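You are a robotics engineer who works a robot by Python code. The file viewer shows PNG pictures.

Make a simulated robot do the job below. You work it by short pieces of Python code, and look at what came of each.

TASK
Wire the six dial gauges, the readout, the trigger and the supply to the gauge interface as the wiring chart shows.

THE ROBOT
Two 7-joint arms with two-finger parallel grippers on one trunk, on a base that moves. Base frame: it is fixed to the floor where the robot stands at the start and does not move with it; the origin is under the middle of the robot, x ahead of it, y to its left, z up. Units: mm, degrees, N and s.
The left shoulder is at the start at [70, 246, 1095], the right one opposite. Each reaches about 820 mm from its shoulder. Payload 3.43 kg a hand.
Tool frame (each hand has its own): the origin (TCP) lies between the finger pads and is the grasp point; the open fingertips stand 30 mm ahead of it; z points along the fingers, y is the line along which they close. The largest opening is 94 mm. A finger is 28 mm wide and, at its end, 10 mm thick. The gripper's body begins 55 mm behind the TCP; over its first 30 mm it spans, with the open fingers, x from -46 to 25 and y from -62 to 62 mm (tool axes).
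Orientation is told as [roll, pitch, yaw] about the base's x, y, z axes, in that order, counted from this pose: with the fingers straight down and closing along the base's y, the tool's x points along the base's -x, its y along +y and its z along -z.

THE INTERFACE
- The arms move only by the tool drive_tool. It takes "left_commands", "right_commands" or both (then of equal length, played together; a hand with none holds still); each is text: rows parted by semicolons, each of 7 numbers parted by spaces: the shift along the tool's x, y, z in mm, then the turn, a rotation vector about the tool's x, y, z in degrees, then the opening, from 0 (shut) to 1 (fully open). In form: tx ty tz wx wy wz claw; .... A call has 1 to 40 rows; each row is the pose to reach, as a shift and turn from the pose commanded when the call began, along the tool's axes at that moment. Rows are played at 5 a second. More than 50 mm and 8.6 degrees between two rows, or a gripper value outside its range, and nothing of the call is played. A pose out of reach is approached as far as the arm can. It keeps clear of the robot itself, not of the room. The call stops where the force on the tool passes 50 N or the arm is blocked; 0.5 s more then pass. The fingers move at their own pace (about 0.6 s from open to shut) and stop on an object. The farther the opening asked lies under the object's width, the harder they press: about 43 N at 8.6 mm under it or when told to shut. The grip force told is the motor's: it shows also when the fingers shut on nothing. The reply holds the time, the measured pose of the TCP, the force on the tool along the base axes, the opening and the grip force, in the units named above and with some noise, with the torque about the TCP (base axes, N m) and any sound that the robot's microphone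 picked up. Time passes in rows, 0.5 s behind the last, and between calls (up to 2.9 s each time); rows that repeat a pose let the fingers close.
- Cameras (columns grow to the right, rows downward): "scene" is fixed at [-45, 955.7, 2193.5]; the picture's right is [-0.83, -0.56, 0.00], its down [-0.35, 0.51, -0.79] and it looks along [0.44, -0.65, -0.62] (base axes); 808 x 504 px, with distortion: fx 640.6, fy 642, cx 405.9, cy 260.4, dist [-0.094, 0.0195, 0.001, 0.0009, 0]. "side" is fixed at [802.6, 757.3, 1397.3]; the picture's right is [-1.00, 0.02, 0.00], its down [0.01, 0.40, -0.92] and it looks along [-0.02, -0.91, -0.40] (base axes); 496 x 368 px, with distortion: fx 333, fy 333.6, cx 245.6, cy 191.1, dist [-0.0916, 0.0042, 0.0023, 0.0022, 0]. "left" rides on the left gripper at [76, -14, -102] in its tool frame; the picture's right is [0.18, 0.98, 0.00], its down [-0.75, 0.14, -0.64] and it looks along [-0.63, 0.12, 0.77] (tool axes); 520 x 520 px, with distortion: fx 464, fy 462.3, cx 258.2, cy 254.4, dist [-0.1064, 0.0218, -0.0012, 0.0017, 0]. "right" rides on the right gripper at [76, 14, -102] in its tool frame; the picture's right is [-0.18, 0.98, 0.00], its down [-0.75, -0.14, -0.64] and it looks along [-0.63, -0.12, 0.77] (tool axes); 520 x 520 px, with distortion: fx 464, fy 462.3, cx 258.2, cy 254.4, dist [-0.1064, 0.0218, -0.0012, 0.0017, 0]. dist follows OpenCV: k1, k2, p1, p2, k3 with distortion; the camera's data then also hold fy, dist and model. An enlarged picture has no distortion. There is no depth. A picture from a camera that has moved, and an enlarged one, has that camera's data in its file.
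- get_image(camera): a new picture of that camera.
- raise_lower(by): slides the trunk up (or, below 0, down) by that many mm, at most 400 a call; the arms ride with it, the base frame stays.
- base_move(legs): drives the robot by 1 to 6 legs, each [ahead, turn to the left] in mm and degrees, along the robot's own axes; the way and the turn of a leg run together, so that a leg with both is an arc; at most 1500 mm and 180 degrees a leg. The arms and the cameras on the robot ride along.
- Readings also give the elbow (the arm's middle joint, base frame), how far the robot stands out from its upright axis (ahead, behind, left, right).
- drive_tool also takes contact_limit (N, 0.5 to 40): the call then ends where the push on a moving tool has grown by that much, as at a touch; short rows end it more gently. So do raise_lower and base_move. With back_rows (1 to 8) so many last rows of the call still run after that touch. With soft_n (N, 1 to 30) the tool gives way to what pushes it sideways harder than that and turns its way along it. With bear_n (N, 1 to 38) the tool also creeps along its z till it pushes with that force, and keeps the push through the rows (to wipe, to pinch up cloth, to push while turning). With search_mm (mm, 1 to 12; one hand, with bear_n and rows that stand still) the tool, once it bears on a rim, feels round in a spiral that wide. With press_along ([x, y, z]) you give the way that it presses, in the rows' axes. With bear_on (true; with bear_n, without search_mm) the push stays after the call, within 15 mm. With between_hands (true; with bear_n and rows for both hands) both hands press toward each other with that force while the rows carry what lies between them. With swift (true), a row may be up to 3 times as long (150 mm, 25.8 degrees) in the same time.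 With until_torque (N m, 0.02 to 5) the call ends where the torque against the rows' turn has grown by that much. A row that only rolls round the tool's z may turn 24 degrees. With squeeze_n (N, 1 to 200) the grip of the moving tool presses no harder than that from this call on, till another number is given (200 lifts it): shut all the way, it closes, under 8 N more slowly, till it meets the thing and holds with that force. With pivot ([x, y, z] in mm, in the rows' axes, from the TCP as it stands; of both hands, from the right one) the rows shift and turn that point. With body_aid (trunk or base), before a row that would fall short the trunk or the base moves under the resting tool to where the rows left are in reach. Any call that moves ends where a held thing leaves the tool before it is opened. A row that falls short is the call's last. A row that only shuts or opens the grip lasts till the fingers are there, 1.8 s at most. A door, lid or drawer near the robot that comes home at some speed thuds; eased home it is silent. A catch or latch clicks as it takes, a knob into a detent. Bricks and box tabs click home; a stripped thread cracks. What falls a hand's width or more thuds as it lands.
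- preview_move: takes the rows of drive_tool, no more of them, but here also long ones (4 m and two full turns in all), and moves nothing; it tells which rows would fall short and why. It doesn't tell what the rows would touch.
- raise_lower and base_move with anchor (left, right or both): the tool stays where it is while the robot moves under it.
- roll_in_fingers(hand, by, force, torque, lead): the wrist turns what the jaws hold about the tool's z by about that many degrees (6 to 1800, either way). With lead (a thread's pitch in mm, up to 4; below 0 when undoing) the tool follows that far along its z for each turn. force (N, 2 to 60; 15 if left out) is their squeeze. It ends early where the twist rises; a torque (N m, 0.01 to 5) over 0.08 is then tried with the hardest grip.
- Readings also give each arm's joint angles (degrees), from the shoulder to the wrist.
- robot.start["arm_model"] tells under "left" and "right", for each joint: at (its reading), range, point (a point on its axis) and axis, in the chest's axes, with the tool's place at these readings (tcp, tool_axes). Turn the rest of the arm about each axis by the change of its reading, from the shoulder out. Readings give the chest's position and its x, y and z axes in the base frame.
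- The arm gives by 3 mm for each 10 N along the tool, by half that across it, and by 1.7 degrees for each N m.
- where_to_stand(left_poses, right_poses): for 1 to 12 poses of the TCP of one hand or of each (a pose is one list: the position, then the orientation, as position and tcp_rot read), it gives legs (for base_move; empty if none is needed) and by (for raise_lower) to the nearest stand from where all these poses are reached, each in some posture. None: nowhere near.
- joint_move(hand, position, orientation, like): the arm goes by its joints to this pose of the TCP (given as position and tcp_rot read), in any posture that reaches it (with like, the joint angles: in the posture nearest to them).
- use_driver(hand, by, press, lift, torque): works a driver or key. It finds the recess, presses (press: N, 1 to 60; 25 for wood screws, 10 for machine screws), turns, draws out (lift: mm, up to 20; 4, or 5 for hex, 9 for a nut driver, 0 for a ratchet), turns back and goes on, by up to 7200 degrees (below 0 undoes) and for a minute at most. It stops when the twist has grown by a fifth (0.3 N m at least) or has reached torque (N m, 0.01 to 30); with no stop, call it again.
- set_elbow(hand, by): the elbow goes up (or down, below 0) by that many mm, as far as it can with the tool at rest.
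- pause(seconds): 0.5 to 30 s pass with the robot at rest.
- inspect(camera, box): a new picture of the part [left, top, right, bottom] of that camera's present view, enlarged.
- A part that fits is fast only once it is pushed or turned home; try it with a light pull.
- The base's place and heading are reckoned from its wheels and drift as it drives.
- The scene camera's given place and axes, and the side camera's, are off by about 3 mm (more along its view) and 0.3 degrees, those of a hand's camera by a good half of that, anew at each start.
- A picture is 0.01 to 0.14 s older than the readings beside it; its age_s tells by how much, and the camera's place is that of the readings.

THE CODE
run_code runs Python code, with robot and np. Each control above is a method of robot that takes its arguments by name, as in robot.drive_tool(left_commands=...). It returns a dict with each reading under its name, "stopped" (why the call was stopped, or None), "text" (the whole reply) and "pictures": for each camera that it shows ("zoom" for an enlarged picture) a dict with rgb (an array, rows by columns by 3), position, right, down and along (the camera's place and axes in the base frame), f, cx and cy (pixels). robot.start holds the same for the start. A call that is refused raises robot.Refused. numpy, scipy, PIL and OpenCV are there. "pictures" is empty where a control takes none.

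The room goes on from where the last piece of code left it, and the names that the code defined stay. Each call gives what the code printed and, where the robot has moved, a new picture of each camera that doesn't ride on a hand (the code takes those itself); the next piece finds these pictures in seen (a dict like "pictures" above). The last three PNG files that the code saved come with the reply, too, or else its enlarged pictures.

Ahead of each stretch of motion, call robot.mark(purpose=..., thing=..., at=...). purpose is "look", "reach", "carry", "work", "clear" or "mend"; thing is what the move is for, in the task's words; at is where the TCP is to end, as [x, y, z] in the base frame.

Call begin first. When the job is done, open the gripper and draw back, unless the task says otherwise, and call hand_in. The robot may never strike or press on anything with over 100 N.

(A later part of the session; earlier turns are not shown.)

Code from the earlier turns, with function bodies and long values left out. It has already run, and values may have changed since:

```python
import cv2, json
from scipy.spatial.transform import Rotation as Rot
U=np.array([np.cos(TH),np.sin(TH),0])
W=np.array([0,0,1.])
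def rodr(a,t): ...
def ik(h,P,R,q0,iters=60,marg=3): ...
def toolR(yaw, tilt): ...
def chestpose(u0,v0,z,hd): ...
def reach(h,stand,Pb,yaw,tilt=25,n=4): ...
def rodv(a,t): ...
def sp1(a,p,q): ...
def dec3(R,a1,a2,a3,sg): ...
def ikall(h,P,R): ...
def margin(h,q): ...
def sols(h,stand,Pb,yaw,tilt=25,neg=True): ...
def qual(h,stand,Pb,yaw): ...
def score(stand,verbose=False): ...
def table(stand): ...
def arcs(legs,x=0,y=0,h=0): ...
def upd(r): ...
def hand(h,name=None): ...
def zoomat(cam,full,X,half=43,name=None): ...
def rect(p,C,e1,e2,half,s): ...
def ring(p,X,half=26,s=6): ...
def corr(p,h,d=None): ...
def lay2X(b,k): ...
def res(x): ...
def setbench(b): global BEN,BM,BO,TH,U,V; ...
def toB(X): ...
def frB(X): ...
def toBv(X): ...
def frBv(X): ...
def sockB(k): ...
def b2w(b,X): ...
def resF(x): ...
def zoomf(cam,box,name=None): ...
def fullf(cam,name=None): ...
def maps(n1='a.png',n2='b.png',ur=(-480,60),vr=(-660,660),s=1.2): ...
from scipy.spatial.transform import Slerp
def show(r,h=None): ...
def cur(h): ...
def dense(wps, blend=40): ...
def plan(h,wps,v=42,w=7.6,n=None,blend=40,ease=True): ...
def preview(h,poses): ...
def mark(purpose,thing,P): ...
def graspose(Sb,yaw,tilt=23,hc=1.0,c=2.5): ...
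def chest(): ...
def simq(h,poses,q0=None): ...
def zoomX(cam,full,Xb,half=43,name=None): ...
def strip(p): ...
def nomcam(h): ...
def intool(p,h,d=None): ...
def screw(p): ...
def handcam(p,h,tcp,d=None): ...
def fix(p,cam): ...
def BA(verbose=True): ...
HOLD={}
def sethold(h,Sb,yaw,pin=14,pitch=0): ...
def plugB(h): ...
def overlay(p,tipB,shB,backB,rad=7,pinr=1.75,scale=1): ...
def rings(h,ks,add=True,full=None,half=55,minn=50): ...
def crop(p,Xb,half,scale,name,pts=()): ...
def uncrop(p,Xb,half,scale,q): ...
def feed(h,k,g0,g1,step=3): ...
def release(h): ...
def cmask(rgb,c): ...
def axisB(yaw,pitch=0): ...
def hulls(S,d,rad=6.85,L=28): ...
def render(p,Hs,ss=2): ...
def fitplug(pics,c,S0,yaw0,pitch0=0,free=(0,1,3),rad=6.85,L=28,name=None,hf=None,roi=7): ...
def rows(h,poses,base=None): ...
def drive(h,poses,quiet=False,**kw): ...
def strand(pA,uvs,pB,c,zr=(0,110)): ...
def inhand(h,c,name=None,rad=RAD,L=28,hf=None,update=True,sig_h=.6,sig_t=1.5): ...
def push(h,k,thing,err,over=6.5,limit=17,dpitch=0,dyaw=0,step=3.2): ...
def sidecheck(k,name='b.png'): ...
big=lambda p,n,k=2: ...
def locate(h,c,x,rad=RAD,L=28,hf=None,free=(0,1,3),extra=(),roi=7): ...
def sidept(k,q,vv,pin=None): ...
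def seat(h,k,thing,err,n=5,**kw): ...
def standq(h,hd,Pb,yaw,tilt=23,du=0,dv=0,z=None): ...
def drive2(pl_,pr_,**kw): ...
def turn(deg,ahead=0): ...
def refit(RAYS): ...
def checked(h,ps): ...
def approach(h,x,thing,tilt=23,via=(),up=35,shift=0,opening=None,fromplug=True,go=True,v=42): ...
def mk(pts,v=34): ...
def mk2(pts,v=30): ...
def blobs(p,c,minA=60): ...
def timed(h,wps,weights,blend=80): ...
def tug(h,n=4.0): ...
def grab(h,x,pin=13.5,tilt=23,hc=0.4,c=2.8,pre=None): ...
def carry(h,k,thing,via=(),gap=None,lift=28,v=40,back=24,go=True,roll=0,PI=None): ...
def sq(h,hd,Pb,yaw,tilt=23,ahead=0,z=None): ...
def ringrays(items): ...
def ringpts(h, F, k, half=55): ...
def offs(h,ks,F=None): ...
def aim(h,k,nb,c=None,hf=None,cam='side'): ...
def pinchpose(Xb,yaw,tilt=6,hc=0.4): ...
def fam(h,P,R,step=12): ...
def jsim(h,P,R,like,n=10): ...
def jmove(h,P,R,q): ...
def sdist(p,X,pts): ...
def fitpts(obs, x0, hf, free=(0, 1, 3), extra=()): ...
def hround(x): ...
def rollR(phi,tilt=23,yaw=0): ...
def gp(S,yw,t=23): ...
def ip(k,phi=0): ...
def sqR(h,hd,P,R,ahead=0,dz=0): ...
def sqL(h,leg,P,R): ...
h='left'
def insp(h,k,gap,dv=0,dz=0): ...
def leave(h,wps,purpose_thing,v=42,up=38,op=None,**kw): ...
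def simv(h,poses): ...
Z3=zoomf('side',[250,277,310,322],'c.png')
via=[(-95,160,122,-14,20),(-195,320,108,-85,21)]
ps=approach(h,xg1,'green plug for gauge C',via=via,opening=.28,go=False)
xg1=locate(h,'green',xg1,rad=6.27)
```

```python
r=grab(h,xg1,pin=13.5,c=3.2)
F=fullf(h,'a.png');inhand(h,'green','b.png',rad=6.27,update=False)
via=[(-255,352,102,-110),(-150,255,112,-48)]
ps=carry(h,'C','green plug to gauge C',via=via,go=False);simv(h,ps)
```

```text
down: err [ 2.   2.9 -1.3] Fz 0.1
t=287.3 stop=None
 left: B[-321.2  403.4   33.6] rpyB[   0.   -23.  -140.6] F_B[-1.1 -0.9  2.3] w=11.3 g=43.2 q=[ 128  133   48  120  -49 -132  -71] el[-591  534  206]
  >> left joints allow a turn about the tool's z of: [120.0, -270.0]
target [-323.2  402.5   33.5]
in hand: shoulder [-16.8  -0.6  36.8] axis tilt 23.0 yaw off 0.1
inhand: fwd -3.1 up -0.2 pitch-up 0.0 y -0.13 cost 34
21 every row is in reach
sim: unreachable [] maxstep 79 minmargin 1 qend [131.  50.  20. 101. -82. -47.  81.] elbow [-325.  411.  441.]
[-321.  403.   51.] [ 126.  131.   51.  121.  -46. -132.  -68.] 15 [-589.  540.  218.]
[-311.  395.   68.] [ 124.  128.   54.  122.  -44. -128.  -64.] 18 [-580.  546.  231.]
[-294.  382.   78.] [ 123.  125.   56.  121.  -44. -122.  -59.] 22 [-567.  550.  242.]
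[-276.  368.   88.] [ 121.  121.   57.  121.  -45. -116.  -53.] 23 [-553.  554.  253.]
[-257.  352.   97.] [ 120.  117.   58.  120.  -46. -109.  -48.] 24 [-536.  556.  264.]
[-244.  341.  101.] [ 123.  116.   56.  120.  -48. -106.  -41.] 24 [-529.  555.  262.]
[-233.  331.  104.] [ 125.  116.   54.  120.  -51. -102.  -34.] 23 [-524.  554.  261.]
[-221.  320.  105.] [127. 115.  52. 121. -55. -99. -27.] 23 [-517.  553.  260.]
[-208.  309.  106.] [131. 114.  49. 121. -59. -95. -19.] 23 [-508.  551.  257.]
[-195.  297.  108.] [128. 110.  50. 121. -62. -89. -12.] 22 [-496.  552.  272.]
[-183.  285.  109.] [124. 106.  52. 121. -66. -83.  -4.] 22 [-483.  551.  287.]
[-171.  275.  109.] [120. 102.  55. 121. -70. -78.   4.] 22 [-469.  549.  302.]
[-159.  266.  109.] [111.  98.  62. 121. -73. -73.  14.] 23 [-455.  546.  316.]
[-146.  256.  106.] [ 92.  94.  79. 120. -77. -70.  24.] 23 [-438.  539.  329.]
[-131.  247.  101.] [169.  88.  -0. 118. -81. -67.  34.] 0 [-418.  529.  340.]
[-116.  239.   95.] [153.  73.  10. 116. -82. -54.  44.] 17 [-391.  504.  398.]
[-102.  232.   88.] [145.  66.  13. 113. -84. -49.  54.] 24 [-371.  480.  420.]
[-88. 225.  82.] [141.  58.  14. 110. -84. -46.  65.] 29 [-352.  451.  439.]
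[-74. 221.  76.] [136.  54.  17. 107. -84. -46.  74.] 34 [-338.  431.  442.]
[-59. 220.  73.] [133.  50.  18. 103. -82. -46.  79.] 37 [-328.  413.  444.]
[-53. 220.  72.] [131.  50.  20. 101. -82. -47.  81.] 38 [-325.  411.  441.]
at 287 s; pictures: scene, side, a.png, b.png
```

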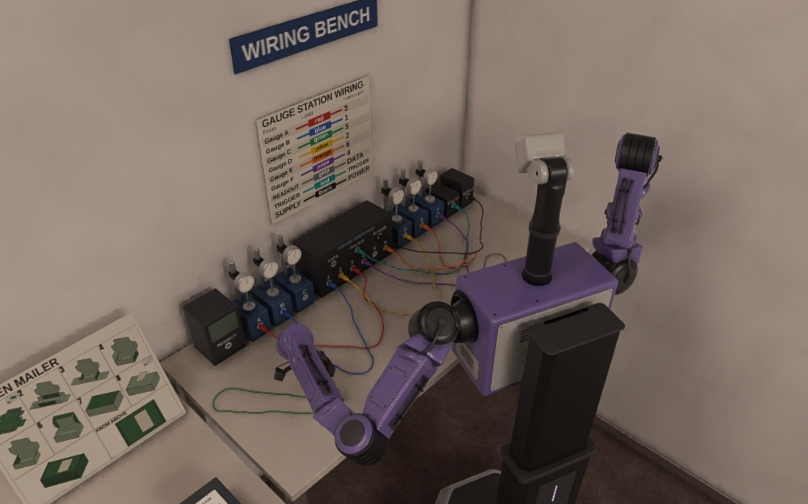

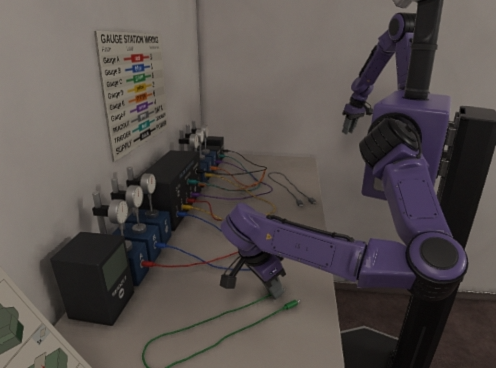

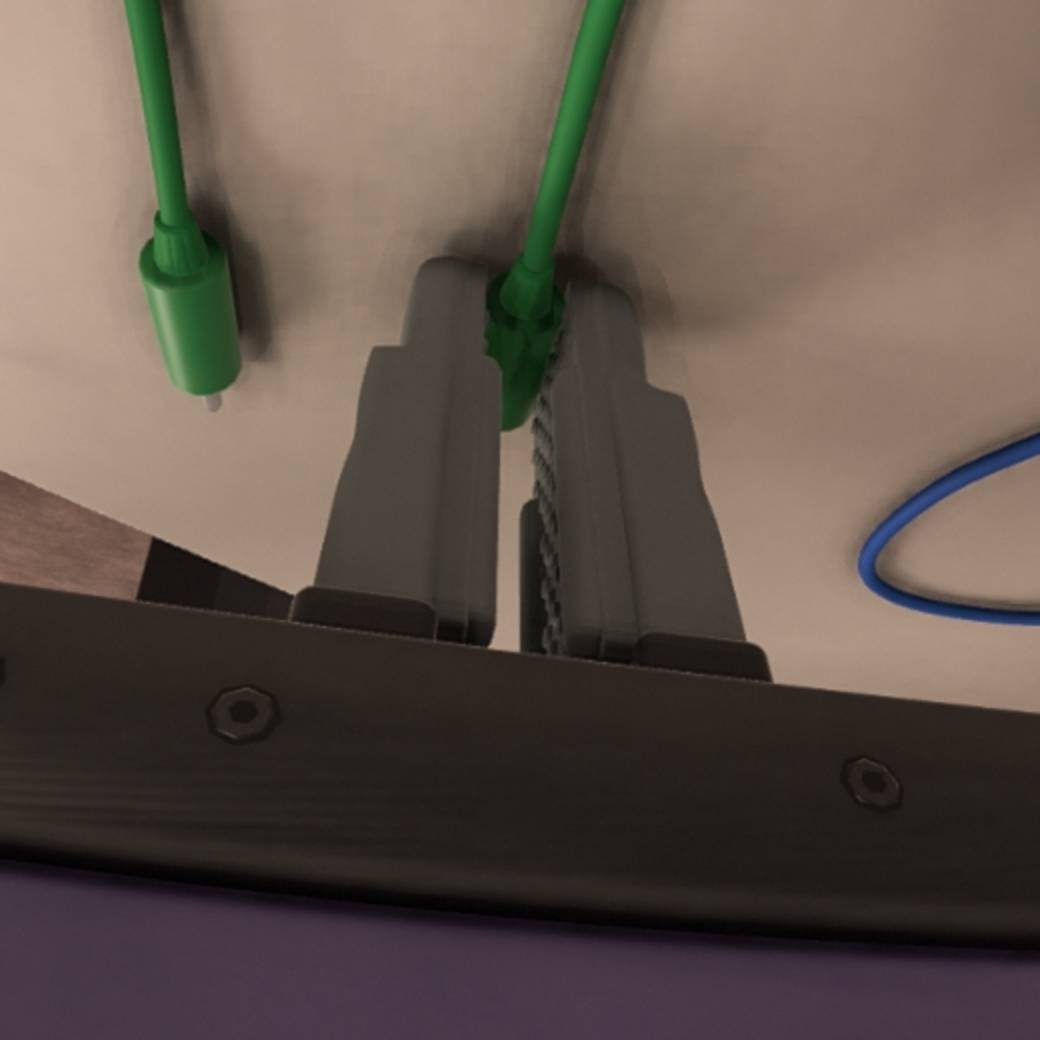

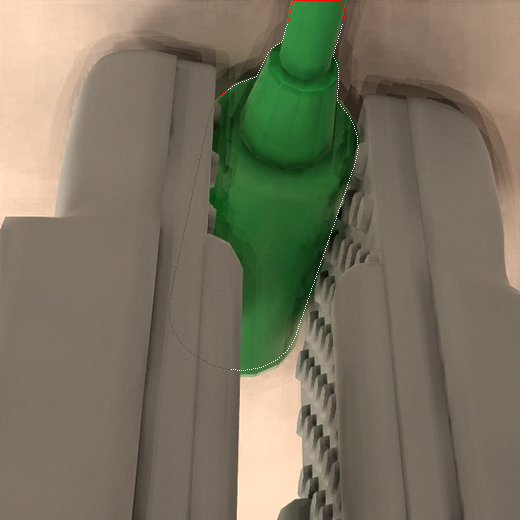

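```python
def shiftHold(h,f):
    t0=np.radians(HOLD[h]['tilt']);HOLD[h]['s']=HOLD[h]['s']+f*np.array([-np.cos(t0),0,np.sin(t0)])
shiftHold(h,-2.7)
r=carry(h,'C','green plug to gauge C',via=via)
err=aim(h,'C',['1','B'],'green')
Zc=zoomf('side',[130,205,340,361],'c.png')
```

```text
21 every row is in reach
sim: unreachable [] maxstep 76 minmargin 4 qend [131.  50.  20. 101. -82. -47.  81.] elbow [-324.  410.  440.]
t=292.0 stop=None
 left: B[-50.4 222.8  68.9] rpyB[  0.2 -22.8  -0.1] F_B[0.7 0.  0. ] w=11.3 g=43.3 q=[122  60  36 101 -86 -59  82] el[-328  443  397]
  >> left joints allow a turn about the tool's z of: [250.0, -90.0]
target [-50.7 220.   72.3] plug (array([ -9.8, 222.9,  41.5]), array([-23.3, 222.9,  41.5]), array([-51.3, 222.9,  41.6]))
 offset [-0.22, 0.75, -1.49] {'1': (41, 41), 'B': (96, 96), 'C': (33, 33)}
inhand: fwd -0.8 up 0.2 pitch-up 0.1 y -0.11 cost 42
tip - hole by hand camera [-9.6  2.1 -2. ]
px per mm: up [ -1.1 -10.7] left [-4.4  6.3]
at 292 s; pictures: scene, side, a.png, b.png, c.png
```

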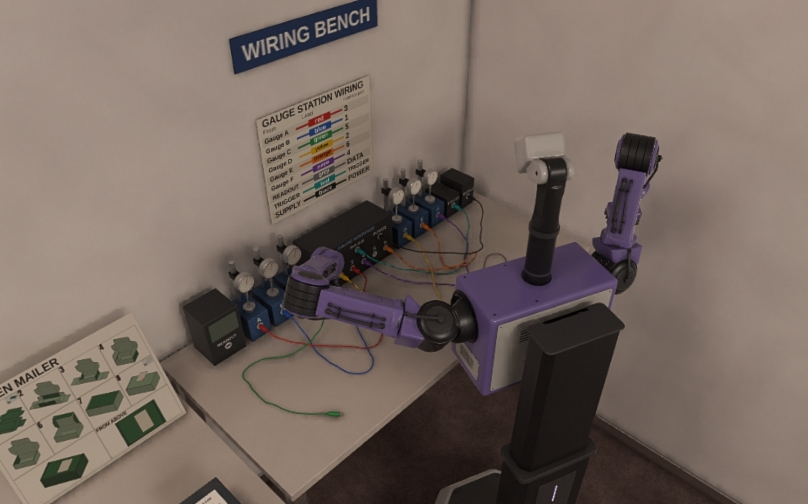

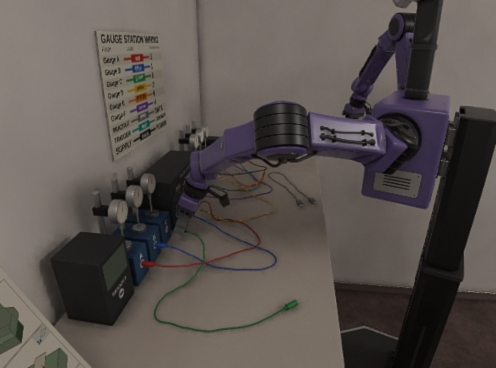

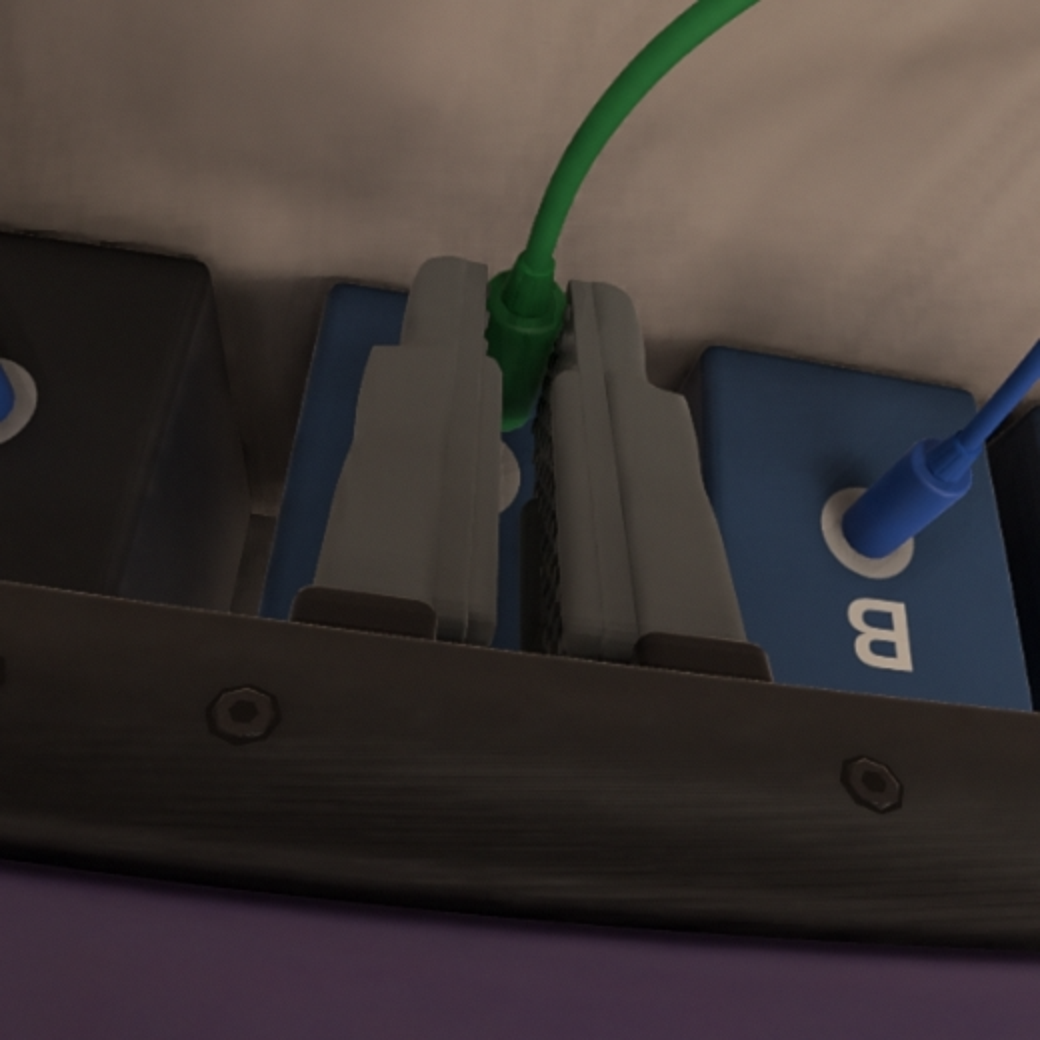

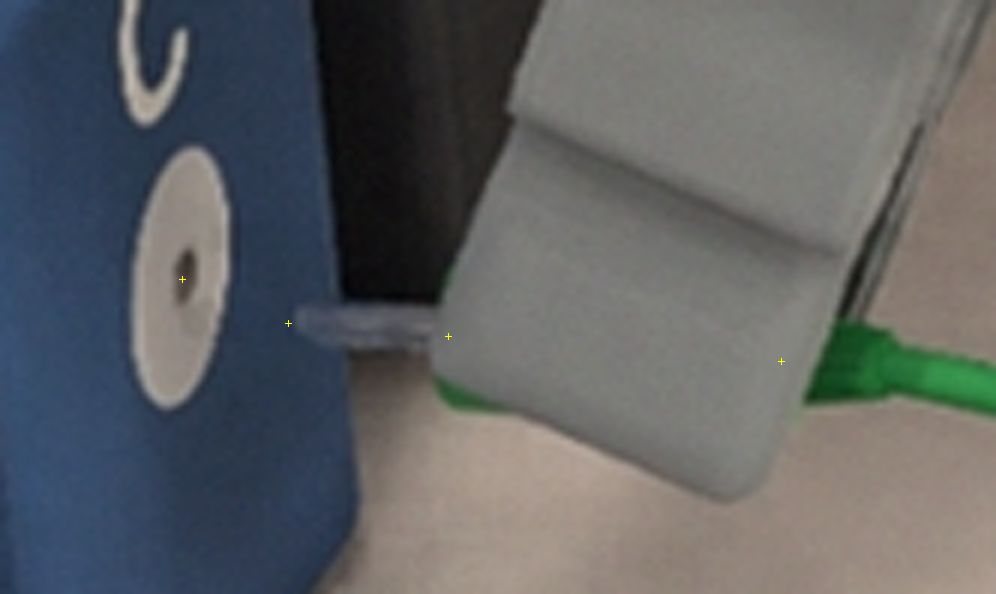

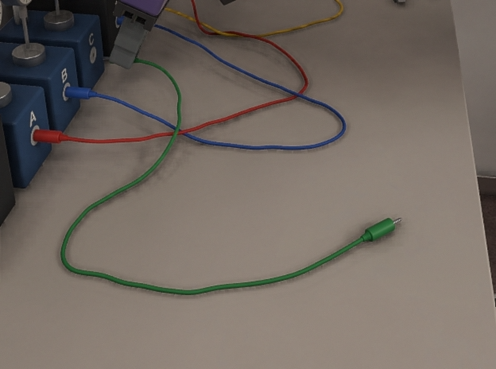

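```python
err=aim(h,'C',['1','B'],'green')
Fq=robot.get_image(camera='left');print({k:v for k,v in Fq.items() if k not in('pictures','text')}.keys())
```

```text
 offset [-0.23, 0.75, -1.49] {'1': (41, 41), 'B': (96, 96), 'C': (33, 33)}
inhand: fwd -0.8 up 0.2 pitch-up 0.1 y -0.09 cost 42
tip - hole by hand camera [-9.6  2.1 -2.1]
px per mm: up [ -1.1 -10.7] left [-4.4  6.3]
dict_keys(['stopped', 'taken'])
at 292 s; pictures: a.png, b.png
```

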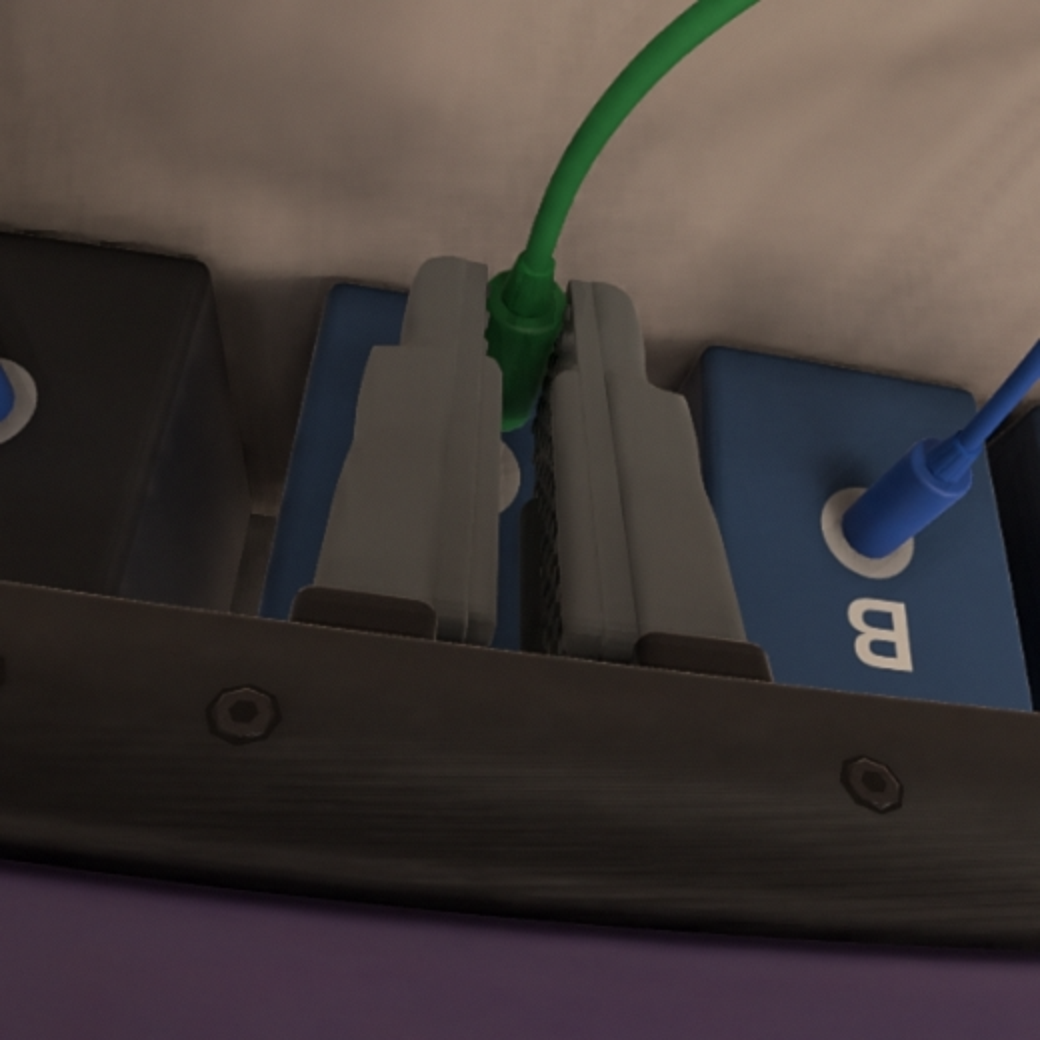

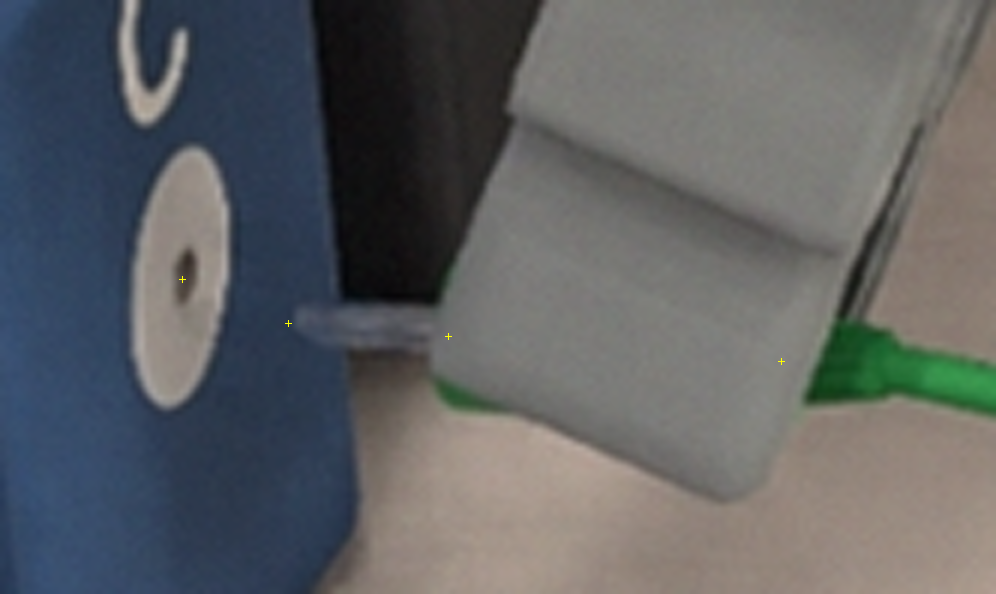

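```python
r=seat(h,'C','green plug into gauge C',[-10.1,2.1,-1.7],n=5)
Z3=zoomf('side',[262,282,312,319],'c.png')
xg2=fitplug([Z3],'green',[-376.7,424.7,6.3],-140,rad=6.27,roi=10,name='a.png')
```

```text
t=294.7 stop=None
 left: B[-27.  220.4  72.8] rpyB[  0.2 -21.9  -0.1] F_B[-12.8  -1.    0.7] w=11.3 g=42.9 q=[119  56  37  93 -80 -57  76] el[-314  422  398]
  >> left joints allow a turn about the tool's z of: [250.0, -200.0]
  >> heard: snap
moved [23.4 -2.4  3.9] wanted [23.6 -2.1  1.7] plug [ -0.3 220.5  45. ]
t=295.4 stop=None
 left: B[-27.4 220.4  72.3] rpyB[  0.1 -22.9  -0.1] F_B[ 2.8 -0.6 -0.8] w=11.3 g=42.3 q=[120  57  36  95 -83 -57  78] el[-318  427  397]
  >> left joints allow a turn about the tool's z of: [250.0, -200.0]
pull moved [-0.4  0.  -0.5]
fit green shoulder [-377.46, 424.11, 6.3] yaw -137.7 pitch 0.0 cost 7.0
at 295 s; pictures: scene, side, b.png, c.png, a.png
```

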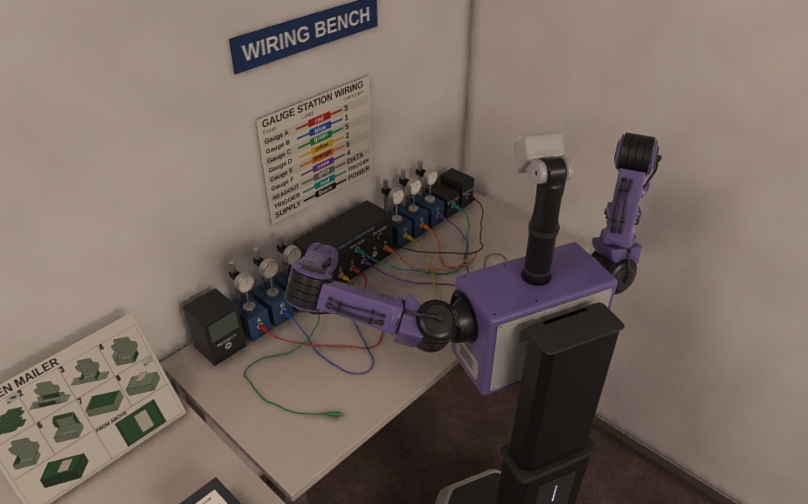

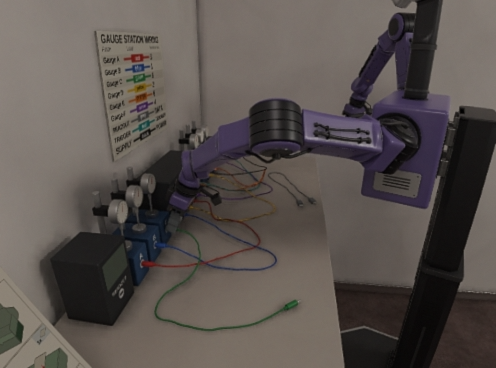

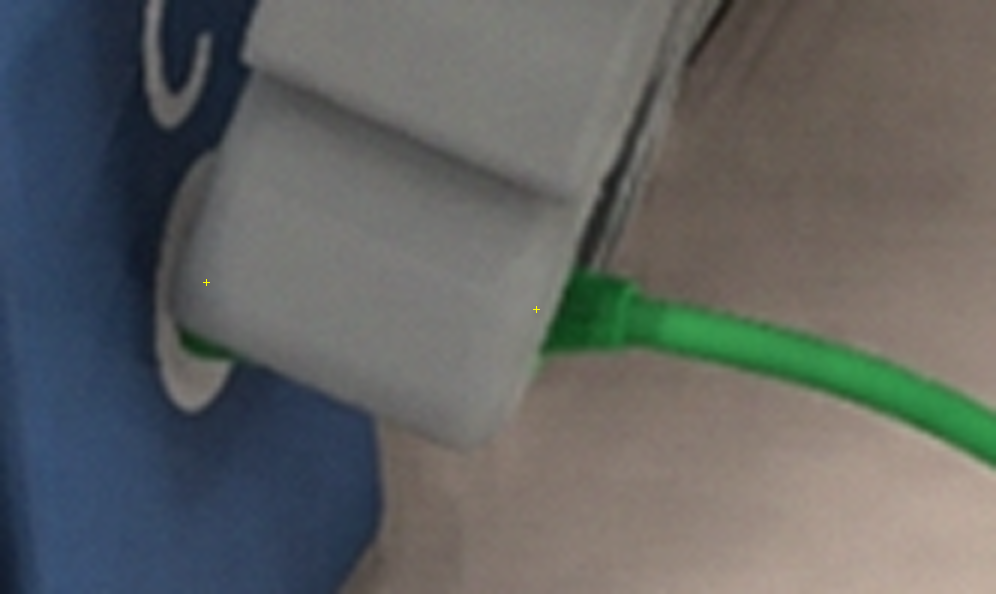

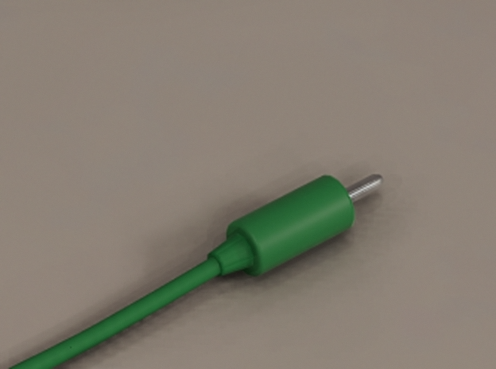

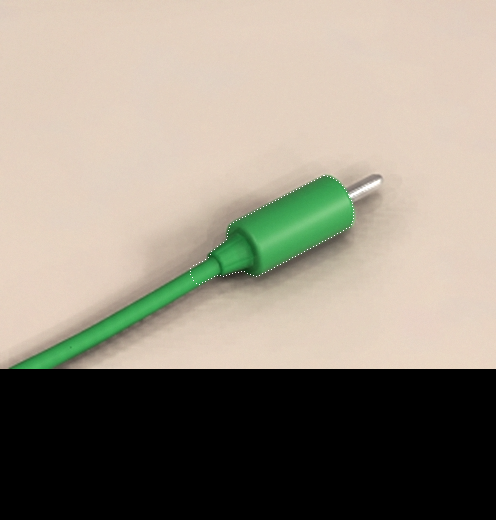

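```python
via=[(-98,255,118,-20,20),(-215,375,105,-88,21)]
ps=approach(h,xg2,'green plug for port 5',via=via,opening=.28,go=False);simv(h,ps[::2])
r=approach(h,xg2,'green plug for port 5',via=via,opening=.28)
xg2=locate(h,'green',xg2,rad=6.27)
sidecheck('C','c.png')
```

```text
23 every row is in reach
sim: unreachable [] maxstep 18 minmargin 9 qend [ 114.  138.   63.  124.  -42. -133.  -73.] elbow [-634.  538.  241.]
[-26. 220.  72.] [118.  58.  39.  95. -84. -58.  78.] 49 [-317.  430.  393.]
[-35. 220.  88.] [123.  59.  36.  98. -82. -60.  79.] 45 [-324.  436.  404.]
[-72. 238. 112.] [130.  72.  37. 107. -81. -68.  67.] 36 [-361.  484.  385.]
[-108.  266.  116.] [117.  88.  56. 114. -79. -77.  48.] 30 [-408.  524.  335.]
[-131.  290.  114.] [126.  97.  49. 116. -75. -79.  26.] 27 [-444.  541.  310.]
[-157.  317.  111.] [127. 106.  51. 117. -68. -86.   6.] 26 [-479.  550.  283.]
[-183.  342.  108.] [124. 112.  56. 117. -61. -92. -12.] 26 [-507.  554.  271.]
[-211.  365.  103.] [ 124.  117.   57.  117.  -55. -101.  -28.] 26 [-529.  554.  259.]
[-248.  390.   95.] [ 121.  123.   60.  118.  -49. -110.  -42.] 23 [-558.  552.  251.]
[-291.  411.   85.] [ 118.  129.   62.  120.  -45. -119.  -55.] 18 [-587.  549.  247.]
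[-334.  431.   74.] [ 114.  134.   64.  123.  -43. -127.  -68.] 12 [-617.  544.  247.]
[-356.  442.   69.] [ 114.  138.   63.  124.  -42. -133.  -73.] 9 [-634.  538.  241.]
23 every row is in reach
sim: unreachable [] maxstep 18 minmargin 9 qend [ 114.  138.   63.  124.  -42. -133.  -73.] elbow [-634.  538.  241.]
t=300.6 stop=None
 left: B[-357.7  439.3   68.9] rpyB[   0.3  -23.1 -137.4] F_B[0.1 0.1 0.4] w=26.3 g=0.1 q=[ 116  139   63  124  -42 -134  -72] el[-638  538  236]
  >> left joints allow a turn about the tool's z of: [120.0, -330.0]
target [-357.4  442.4   69.1]
fit green shoulder [-377.25, 422.6, 6.3] yaw -138.2 pitch 0.0 cost 34.6
at 301 s; pictures: scene, side, a.png, b.png, c.png
```

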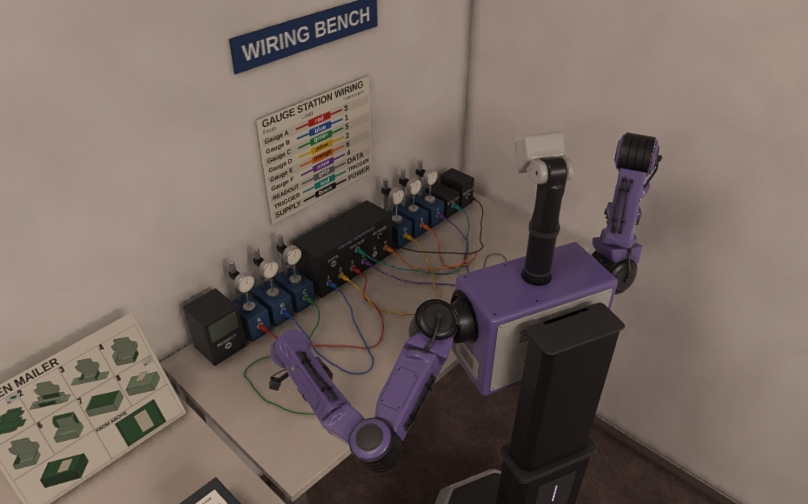

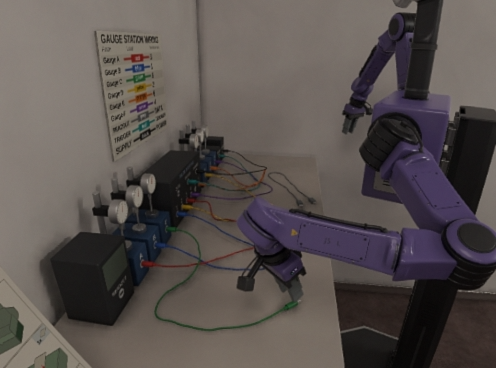

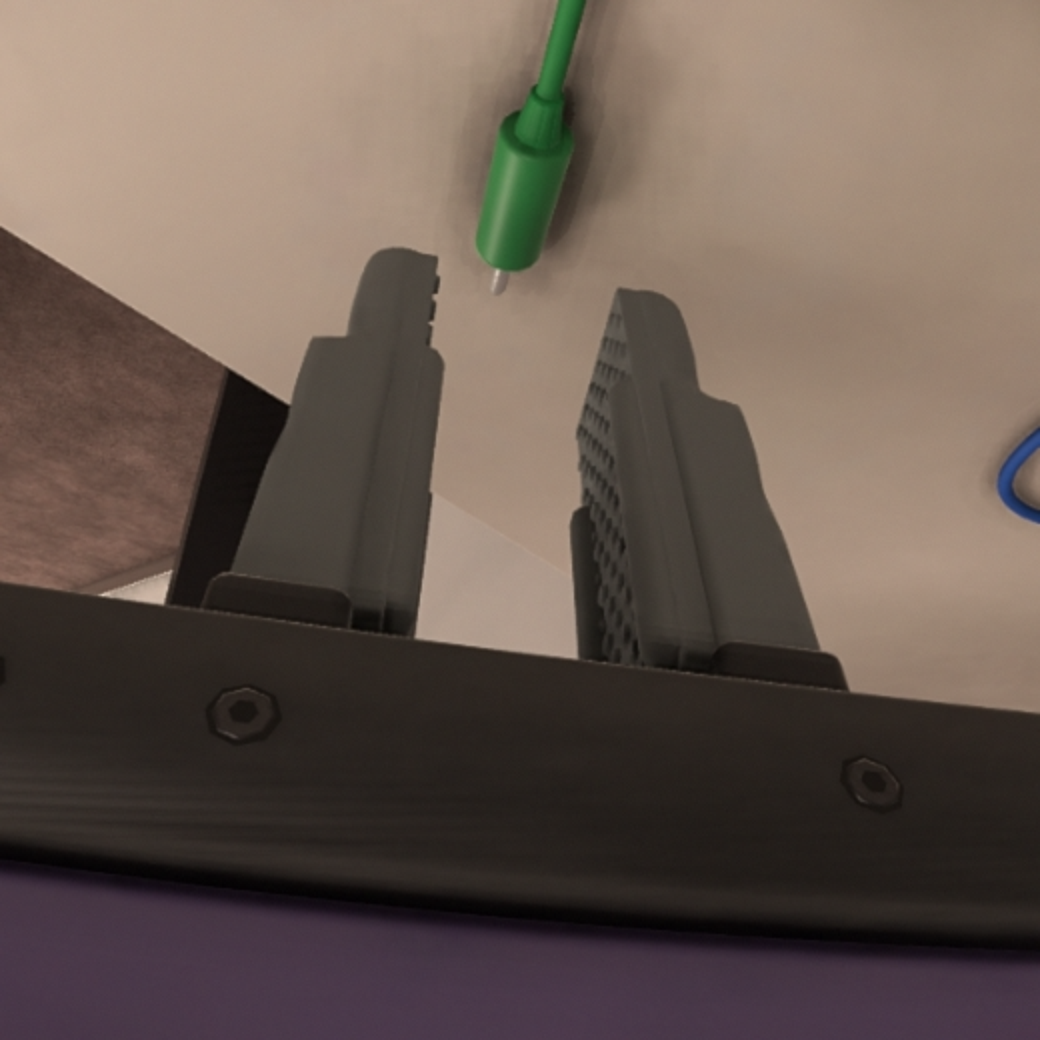

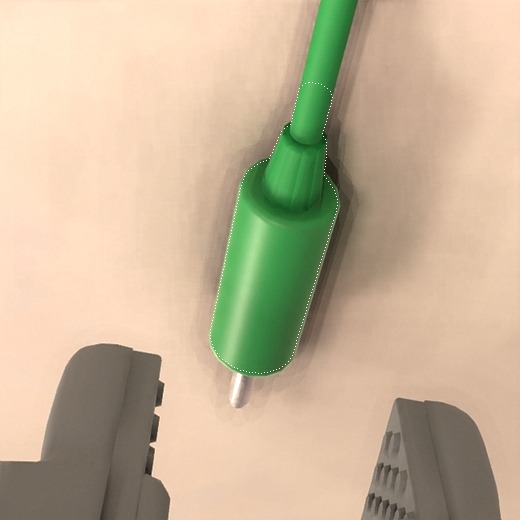

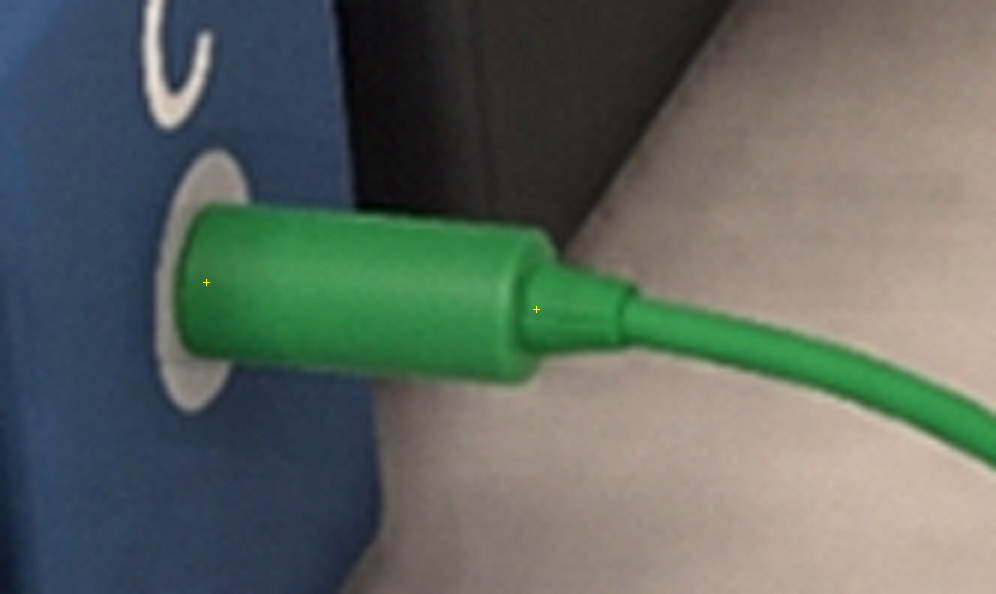

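```python
Zs=zoomf('side',[185,160,255,212],'a.png')
Zc=zoomf('scene',[345,225,445,288],'b.png')
def trace(p,c,xs,yr):
    M=cv2.GaussianBlur(cmask(p['rgb'],c),(0,0),1.5);out=[]
    for x in xs:
        col=M[yr[0]:yr[1],x]
        if col.max()>.5: out.append((x,int(np.argmax(col))+yr[0]))
    return out
print('teal');strand(Zs,trace(Zs,'teal',range(90,330,25),(130,290)),Zc,'teal',zr=(5,120))
print('purple');strand(Zs,trace(Zs,'purple',range(110,330,50),(215,330)),Zc,'purple',zr=(5,60))
```

```text
teal
(90, 157) [[-34.0, -1.0, 104.0]]
(115, 160) [[-46.0, -1.0, 104.0]]
(140, 166) [[-58.0, -3.0, 100.0]]
(165, 173) [[-69.0, -8.0, 95.0]]
(190, 180) [[-79.0, -16.0, 88.0]]
(215, 186) [[-89.0, -27.0, 82.0]]
(240, 192) [[-98.0, -40.0, 74.0]]
(265, 201) [[-108.0, -52.0, 64.0]]
(290, 210) [[-118.0, -66.0, 54.0]]
(315, 215) [[-127.0, -84.0, 44.0]]
purple
(110, 248) [[-34.0, -25.0, 45.0]]
(160, 256) [[-59.0, -27.0, 42.0]]
(210, 264) [[-83.0, -35.0, 35.0]]
(260, 270) [[-105.0, -47.0, 28.0]]
(310, 277) [[-129.0, -59.0, 20.0]]
at 301 s; pictures: a.png, b.png
```

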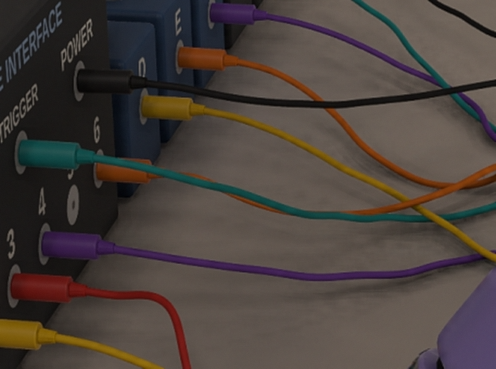

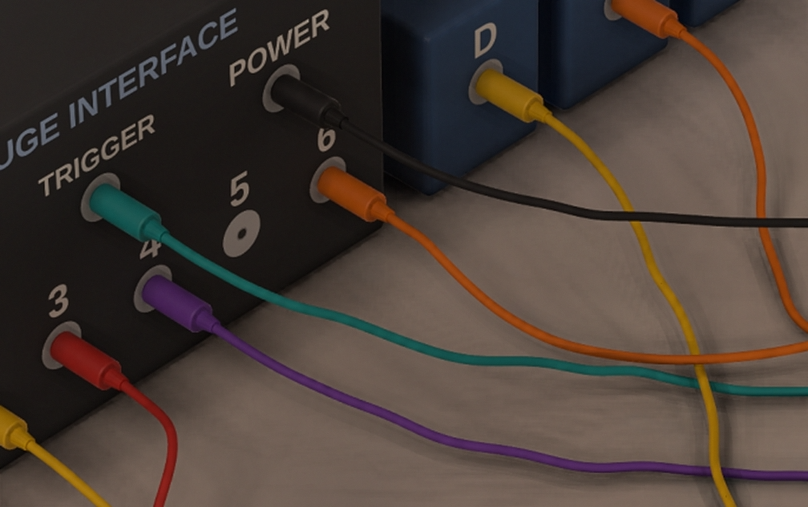

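```python
r=grab(h,xg2,pin=13.5,c=3.4)
F=fullf(h,'a.png');ih=inhand(h,'green','b.png',rad=6.27,update=False)
shiftHold(h,ih[0]*.9);HOLD[h]['roll']=11;print(HOLD[h])
tl=HOLD[h]['tilt'];P,R=cur(h);PI,RI=insp(h,'5',23.5)
wp=[(P+W*26+U*4,toolR(-136,tl),0,14),(frB([-262,372,100]),toolR(-112,tl),0,50),(frB([-185,190,125]),toolR(-70,tl),0,70),(frB([-145,20,162]),rollR(4,tl,-30),0,50),(frB([-88,-52,160]),rollR(10,tl,-5),0,28),(frB([-62,-64,108]),rollR(11,tl,0),0,20),(PI,RI,0)]
ps=plan(h,wp,v=38);checked(h,ps);simv(h,ps)
print([toB(p[0]+p[1]@HOLD[h]['s']).round().tolist() for p in ps[-9:]])
```

```text
down: err [ 0.1 -0.7 -0.3] Fz -0.8
t=302.5 stop=None
 left: B[-356.5  442.    33.3] rpyB[   0.1  -22.9 -138.3] F_B[-0.2  0.7  0.2] w=11.5 g=42.9 q=[ 114  137   58  122  -50 -124  -81] el[-634  538  238]
  >> left_mean force: [0.27, -0.07, -0.13]
  >> right_mean force: [-0.33, -0.42, -0.05]
  >> left joints allow a turn about the tool's z of: [110.0, -280.0]
target [-356.4  441.3   33.5]
in hand: shoulder [-15.7   0.6  35.9] axis tilt 22.9 yaw off 0.0
inhand: fwd -0.9 up -0.3 pitch-up -0.1 y 0.03 cost 39
{'s': array([-14.9,   0. ,  35.6]), 'tilt': np.float64(22.900094323353525), 'pin': 13.5, 'roll': 11}
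23 every row is in reach
sim: unreachable [] maxstep 21 minmargin 12 qend [ 76.  26.  96.  72. -97. -81.  98.] elbow [-274.  263.  270.]
[-354.  442.   50.] [ 110.  135.   62.  123.  -47. -123.  -79.] 11 [-630.  547.  253.]
[-337.  430.   66.] [ 110.  132.   64.  123.  -44. -121.  -73.] 14 [-616.  552.  261.]
[-309.  408.   79.] [ 111.  127.   65.  122.  -44. -117.  -65.] 19 [-591.  557.  265.]
[-282.  386.   91.] [ 112.  122.   65.  121.  -44. -112.  -57.] 23 [-566.  560.  272.]
[-261.  359.  100.] [ 111.  117.   65.  121.  -45. -105.  -50.] 23 [-543.  562.  281.]
[-246.  334.  105.] [ 115.  114.   62.  122.  -48. -101.  -41.] 22 [-528.  560.  278.]
[-233.  302.  110.] [112. 109.  64. 123. -52. -93. -32.] 20 [-506.  559.  292.]
[-219.  270.  114.] [109. 104.  65. 124. -56. -85. -23.] 19 [-482.  555.  305.]
[-206.  239.  118.] [106.  98.  68. 125. -60. -79. -12.] 19 [-455.  547.  317.]
[-194.  207.  123.] [ 85.  92.  89. 125. -65. -75.   0.] 19 [-428.  536.  329.]
[-183.  175.  129.] [ 73.  86. 102. 124. -69. -76.  15.] 20 [-401.  521.  323.]
[-174.  144.  135.] [ 76.  79. 101. 122. -73. -78.  29.] 21 [-375.  502.  317.]
[-167.  112.  142.] [ 78.  73. 101. 120. -76. -81.  43.] 23 [-351.  479.  312.]
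[-159.   81.  149.] [ 79.  66. 101. 117. -79. -85.  56.] 26 [-328.  452.  309.]
[-152.   51.  155.] [ 80.  59. 101. 114. -80. -89.  68.] 30 [-308.  423.  307.]
[-143.   27.  159.] [ 81.  53. 100. 110. -81. -92.  79.] 34 [-294.  396.  306.]
[-128.   -1.  161.] [ 82.  46. 100. 103. -83. -93.  87.] 40 [-283.  366.  306.]
[-111.  -22.  161.] [ 82.  41. 100.  97. -85. -94.  93.] 46 [-276.  339.  305.]
[-96. -41. 158.] [ 83.  36.  99.  91. -86. -94. 100.] 47 [-271.  315.  305.]
[-78. -56. 141.] [ 82.  32.  98.  84. -89. -91. 102.] 48 [-270.  293.  298.]
[-63. -64. 108.] [ 79.  29.  97.  78. -93. -87. 102.] 49 [-271.  277.  285.]
[-54. -68.  82.] [ 77.  26.  96.  74. -96. -83.  99.] 49 [-273.  267.  274.]
[-51. -70.  72.] [ 76.  26.  96.  72. -97. -81.  98.] 48 [-274.  263.  270.]
[[-131.0, 33.0, 128.0], [-120.0, 12.0, 132.0], [-103.0, -14.0, 134.0], [-86.0, -33.0, 134.0], [-69.0, -49.0, 132.0], [-51.0, -63.0, 114.0], [-35.0, -69.0, 81.0], [-27.0, -73.0, 55.0], [-24.0, -75.0, 45.0]]
at 303 s; pictures: scene, side, a.png, b.png
```

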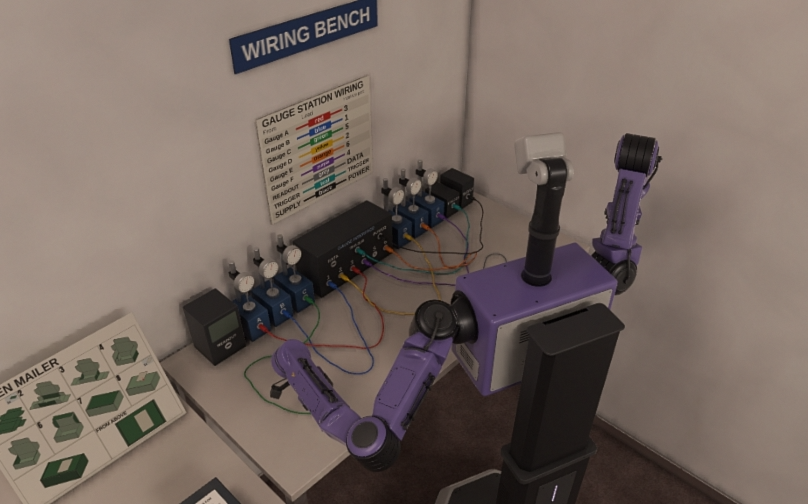

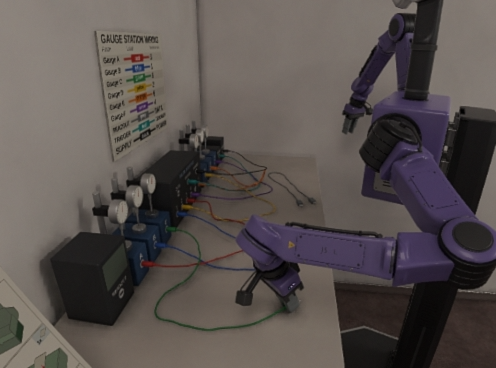

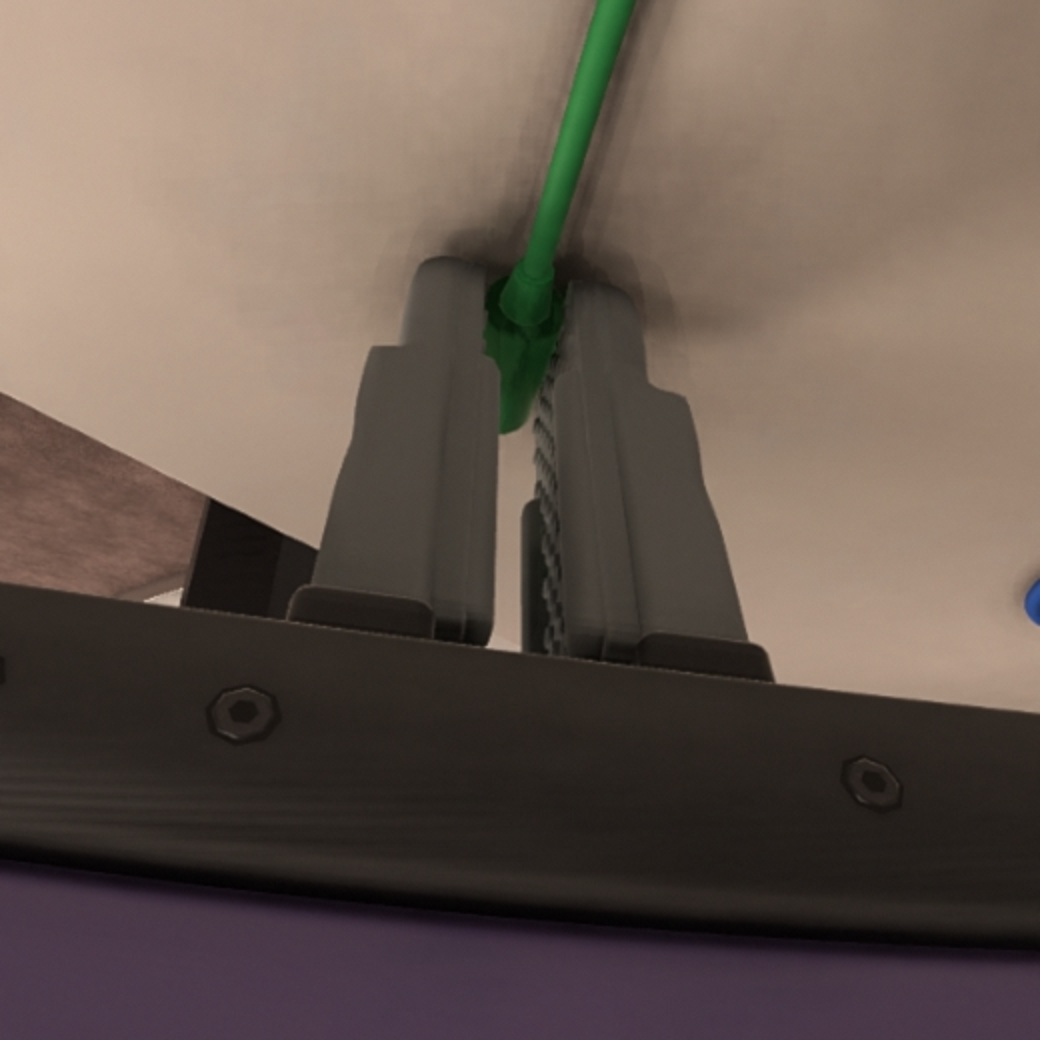

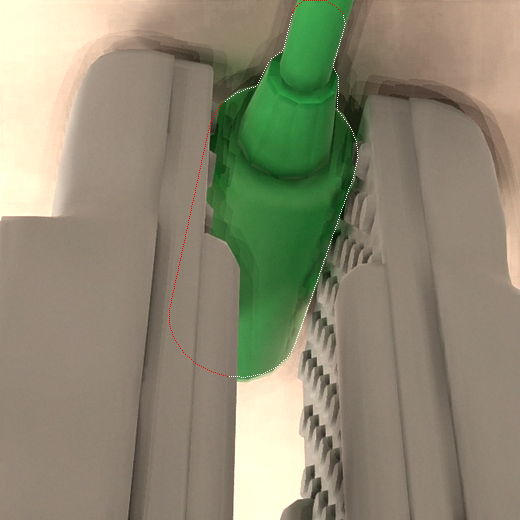

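```python
def mid(a,b): return ((a[0]+b[0])/2,Slerp([0,1],Rot.from_matrix([a[1],b[1]]))(.5).as_matrix(),(a[2]+b[2])/2)
ps2=ps[:-3]+[mid(ps[-4],ps[-3]),ps[-3],mid(ps[-3],ps[-2]),ps[-2],ps[-1]]
mark('carry','green plug to port 5',insp(h,'5',0)[0]);r=drive(h,ps2);print(toB(PI),plugB(h))
err=aim(h,'5',['4','6','3'],'green')
Zc=zoomf('side',[150,160,340,301],'c.png')
```

```text
t=308.1 stop=None
 left: B[-53.9 -68.5  71. ] rpyB[-12.1 -22.4   4.7] F_B[-0.3  0.1  0.6] w=11.5 g=42.8 q=[101  20  56  73 -77 -56  97] el[-274  239  372]
  >> left joints allow a turn about the tool's z of: [270.0, -130.0]
[-51.1 -69.8  71.5] (array([-12.9, -73.7,  44.5]), array([-26.4, -73.7,  44.5]), array([-54.4, -73.7,  44.5]))
 offset [-1.08, 0.18, 0.7] {'4': (0, 2), '6': (81, 100), '3': (55, 76), '5': (35, 35)}
inhand: fwd -0.1 up -0.3 pitch-up -0.1 y 0.06 cost 45
tip - hole by hand camera [-11.8   1.2  -1.2]
px per mm: up [ -0.6 -10.5] left [-3.1  4.5]
at 308 s; pictures: scene, side, a.png, b.png, c.png
```

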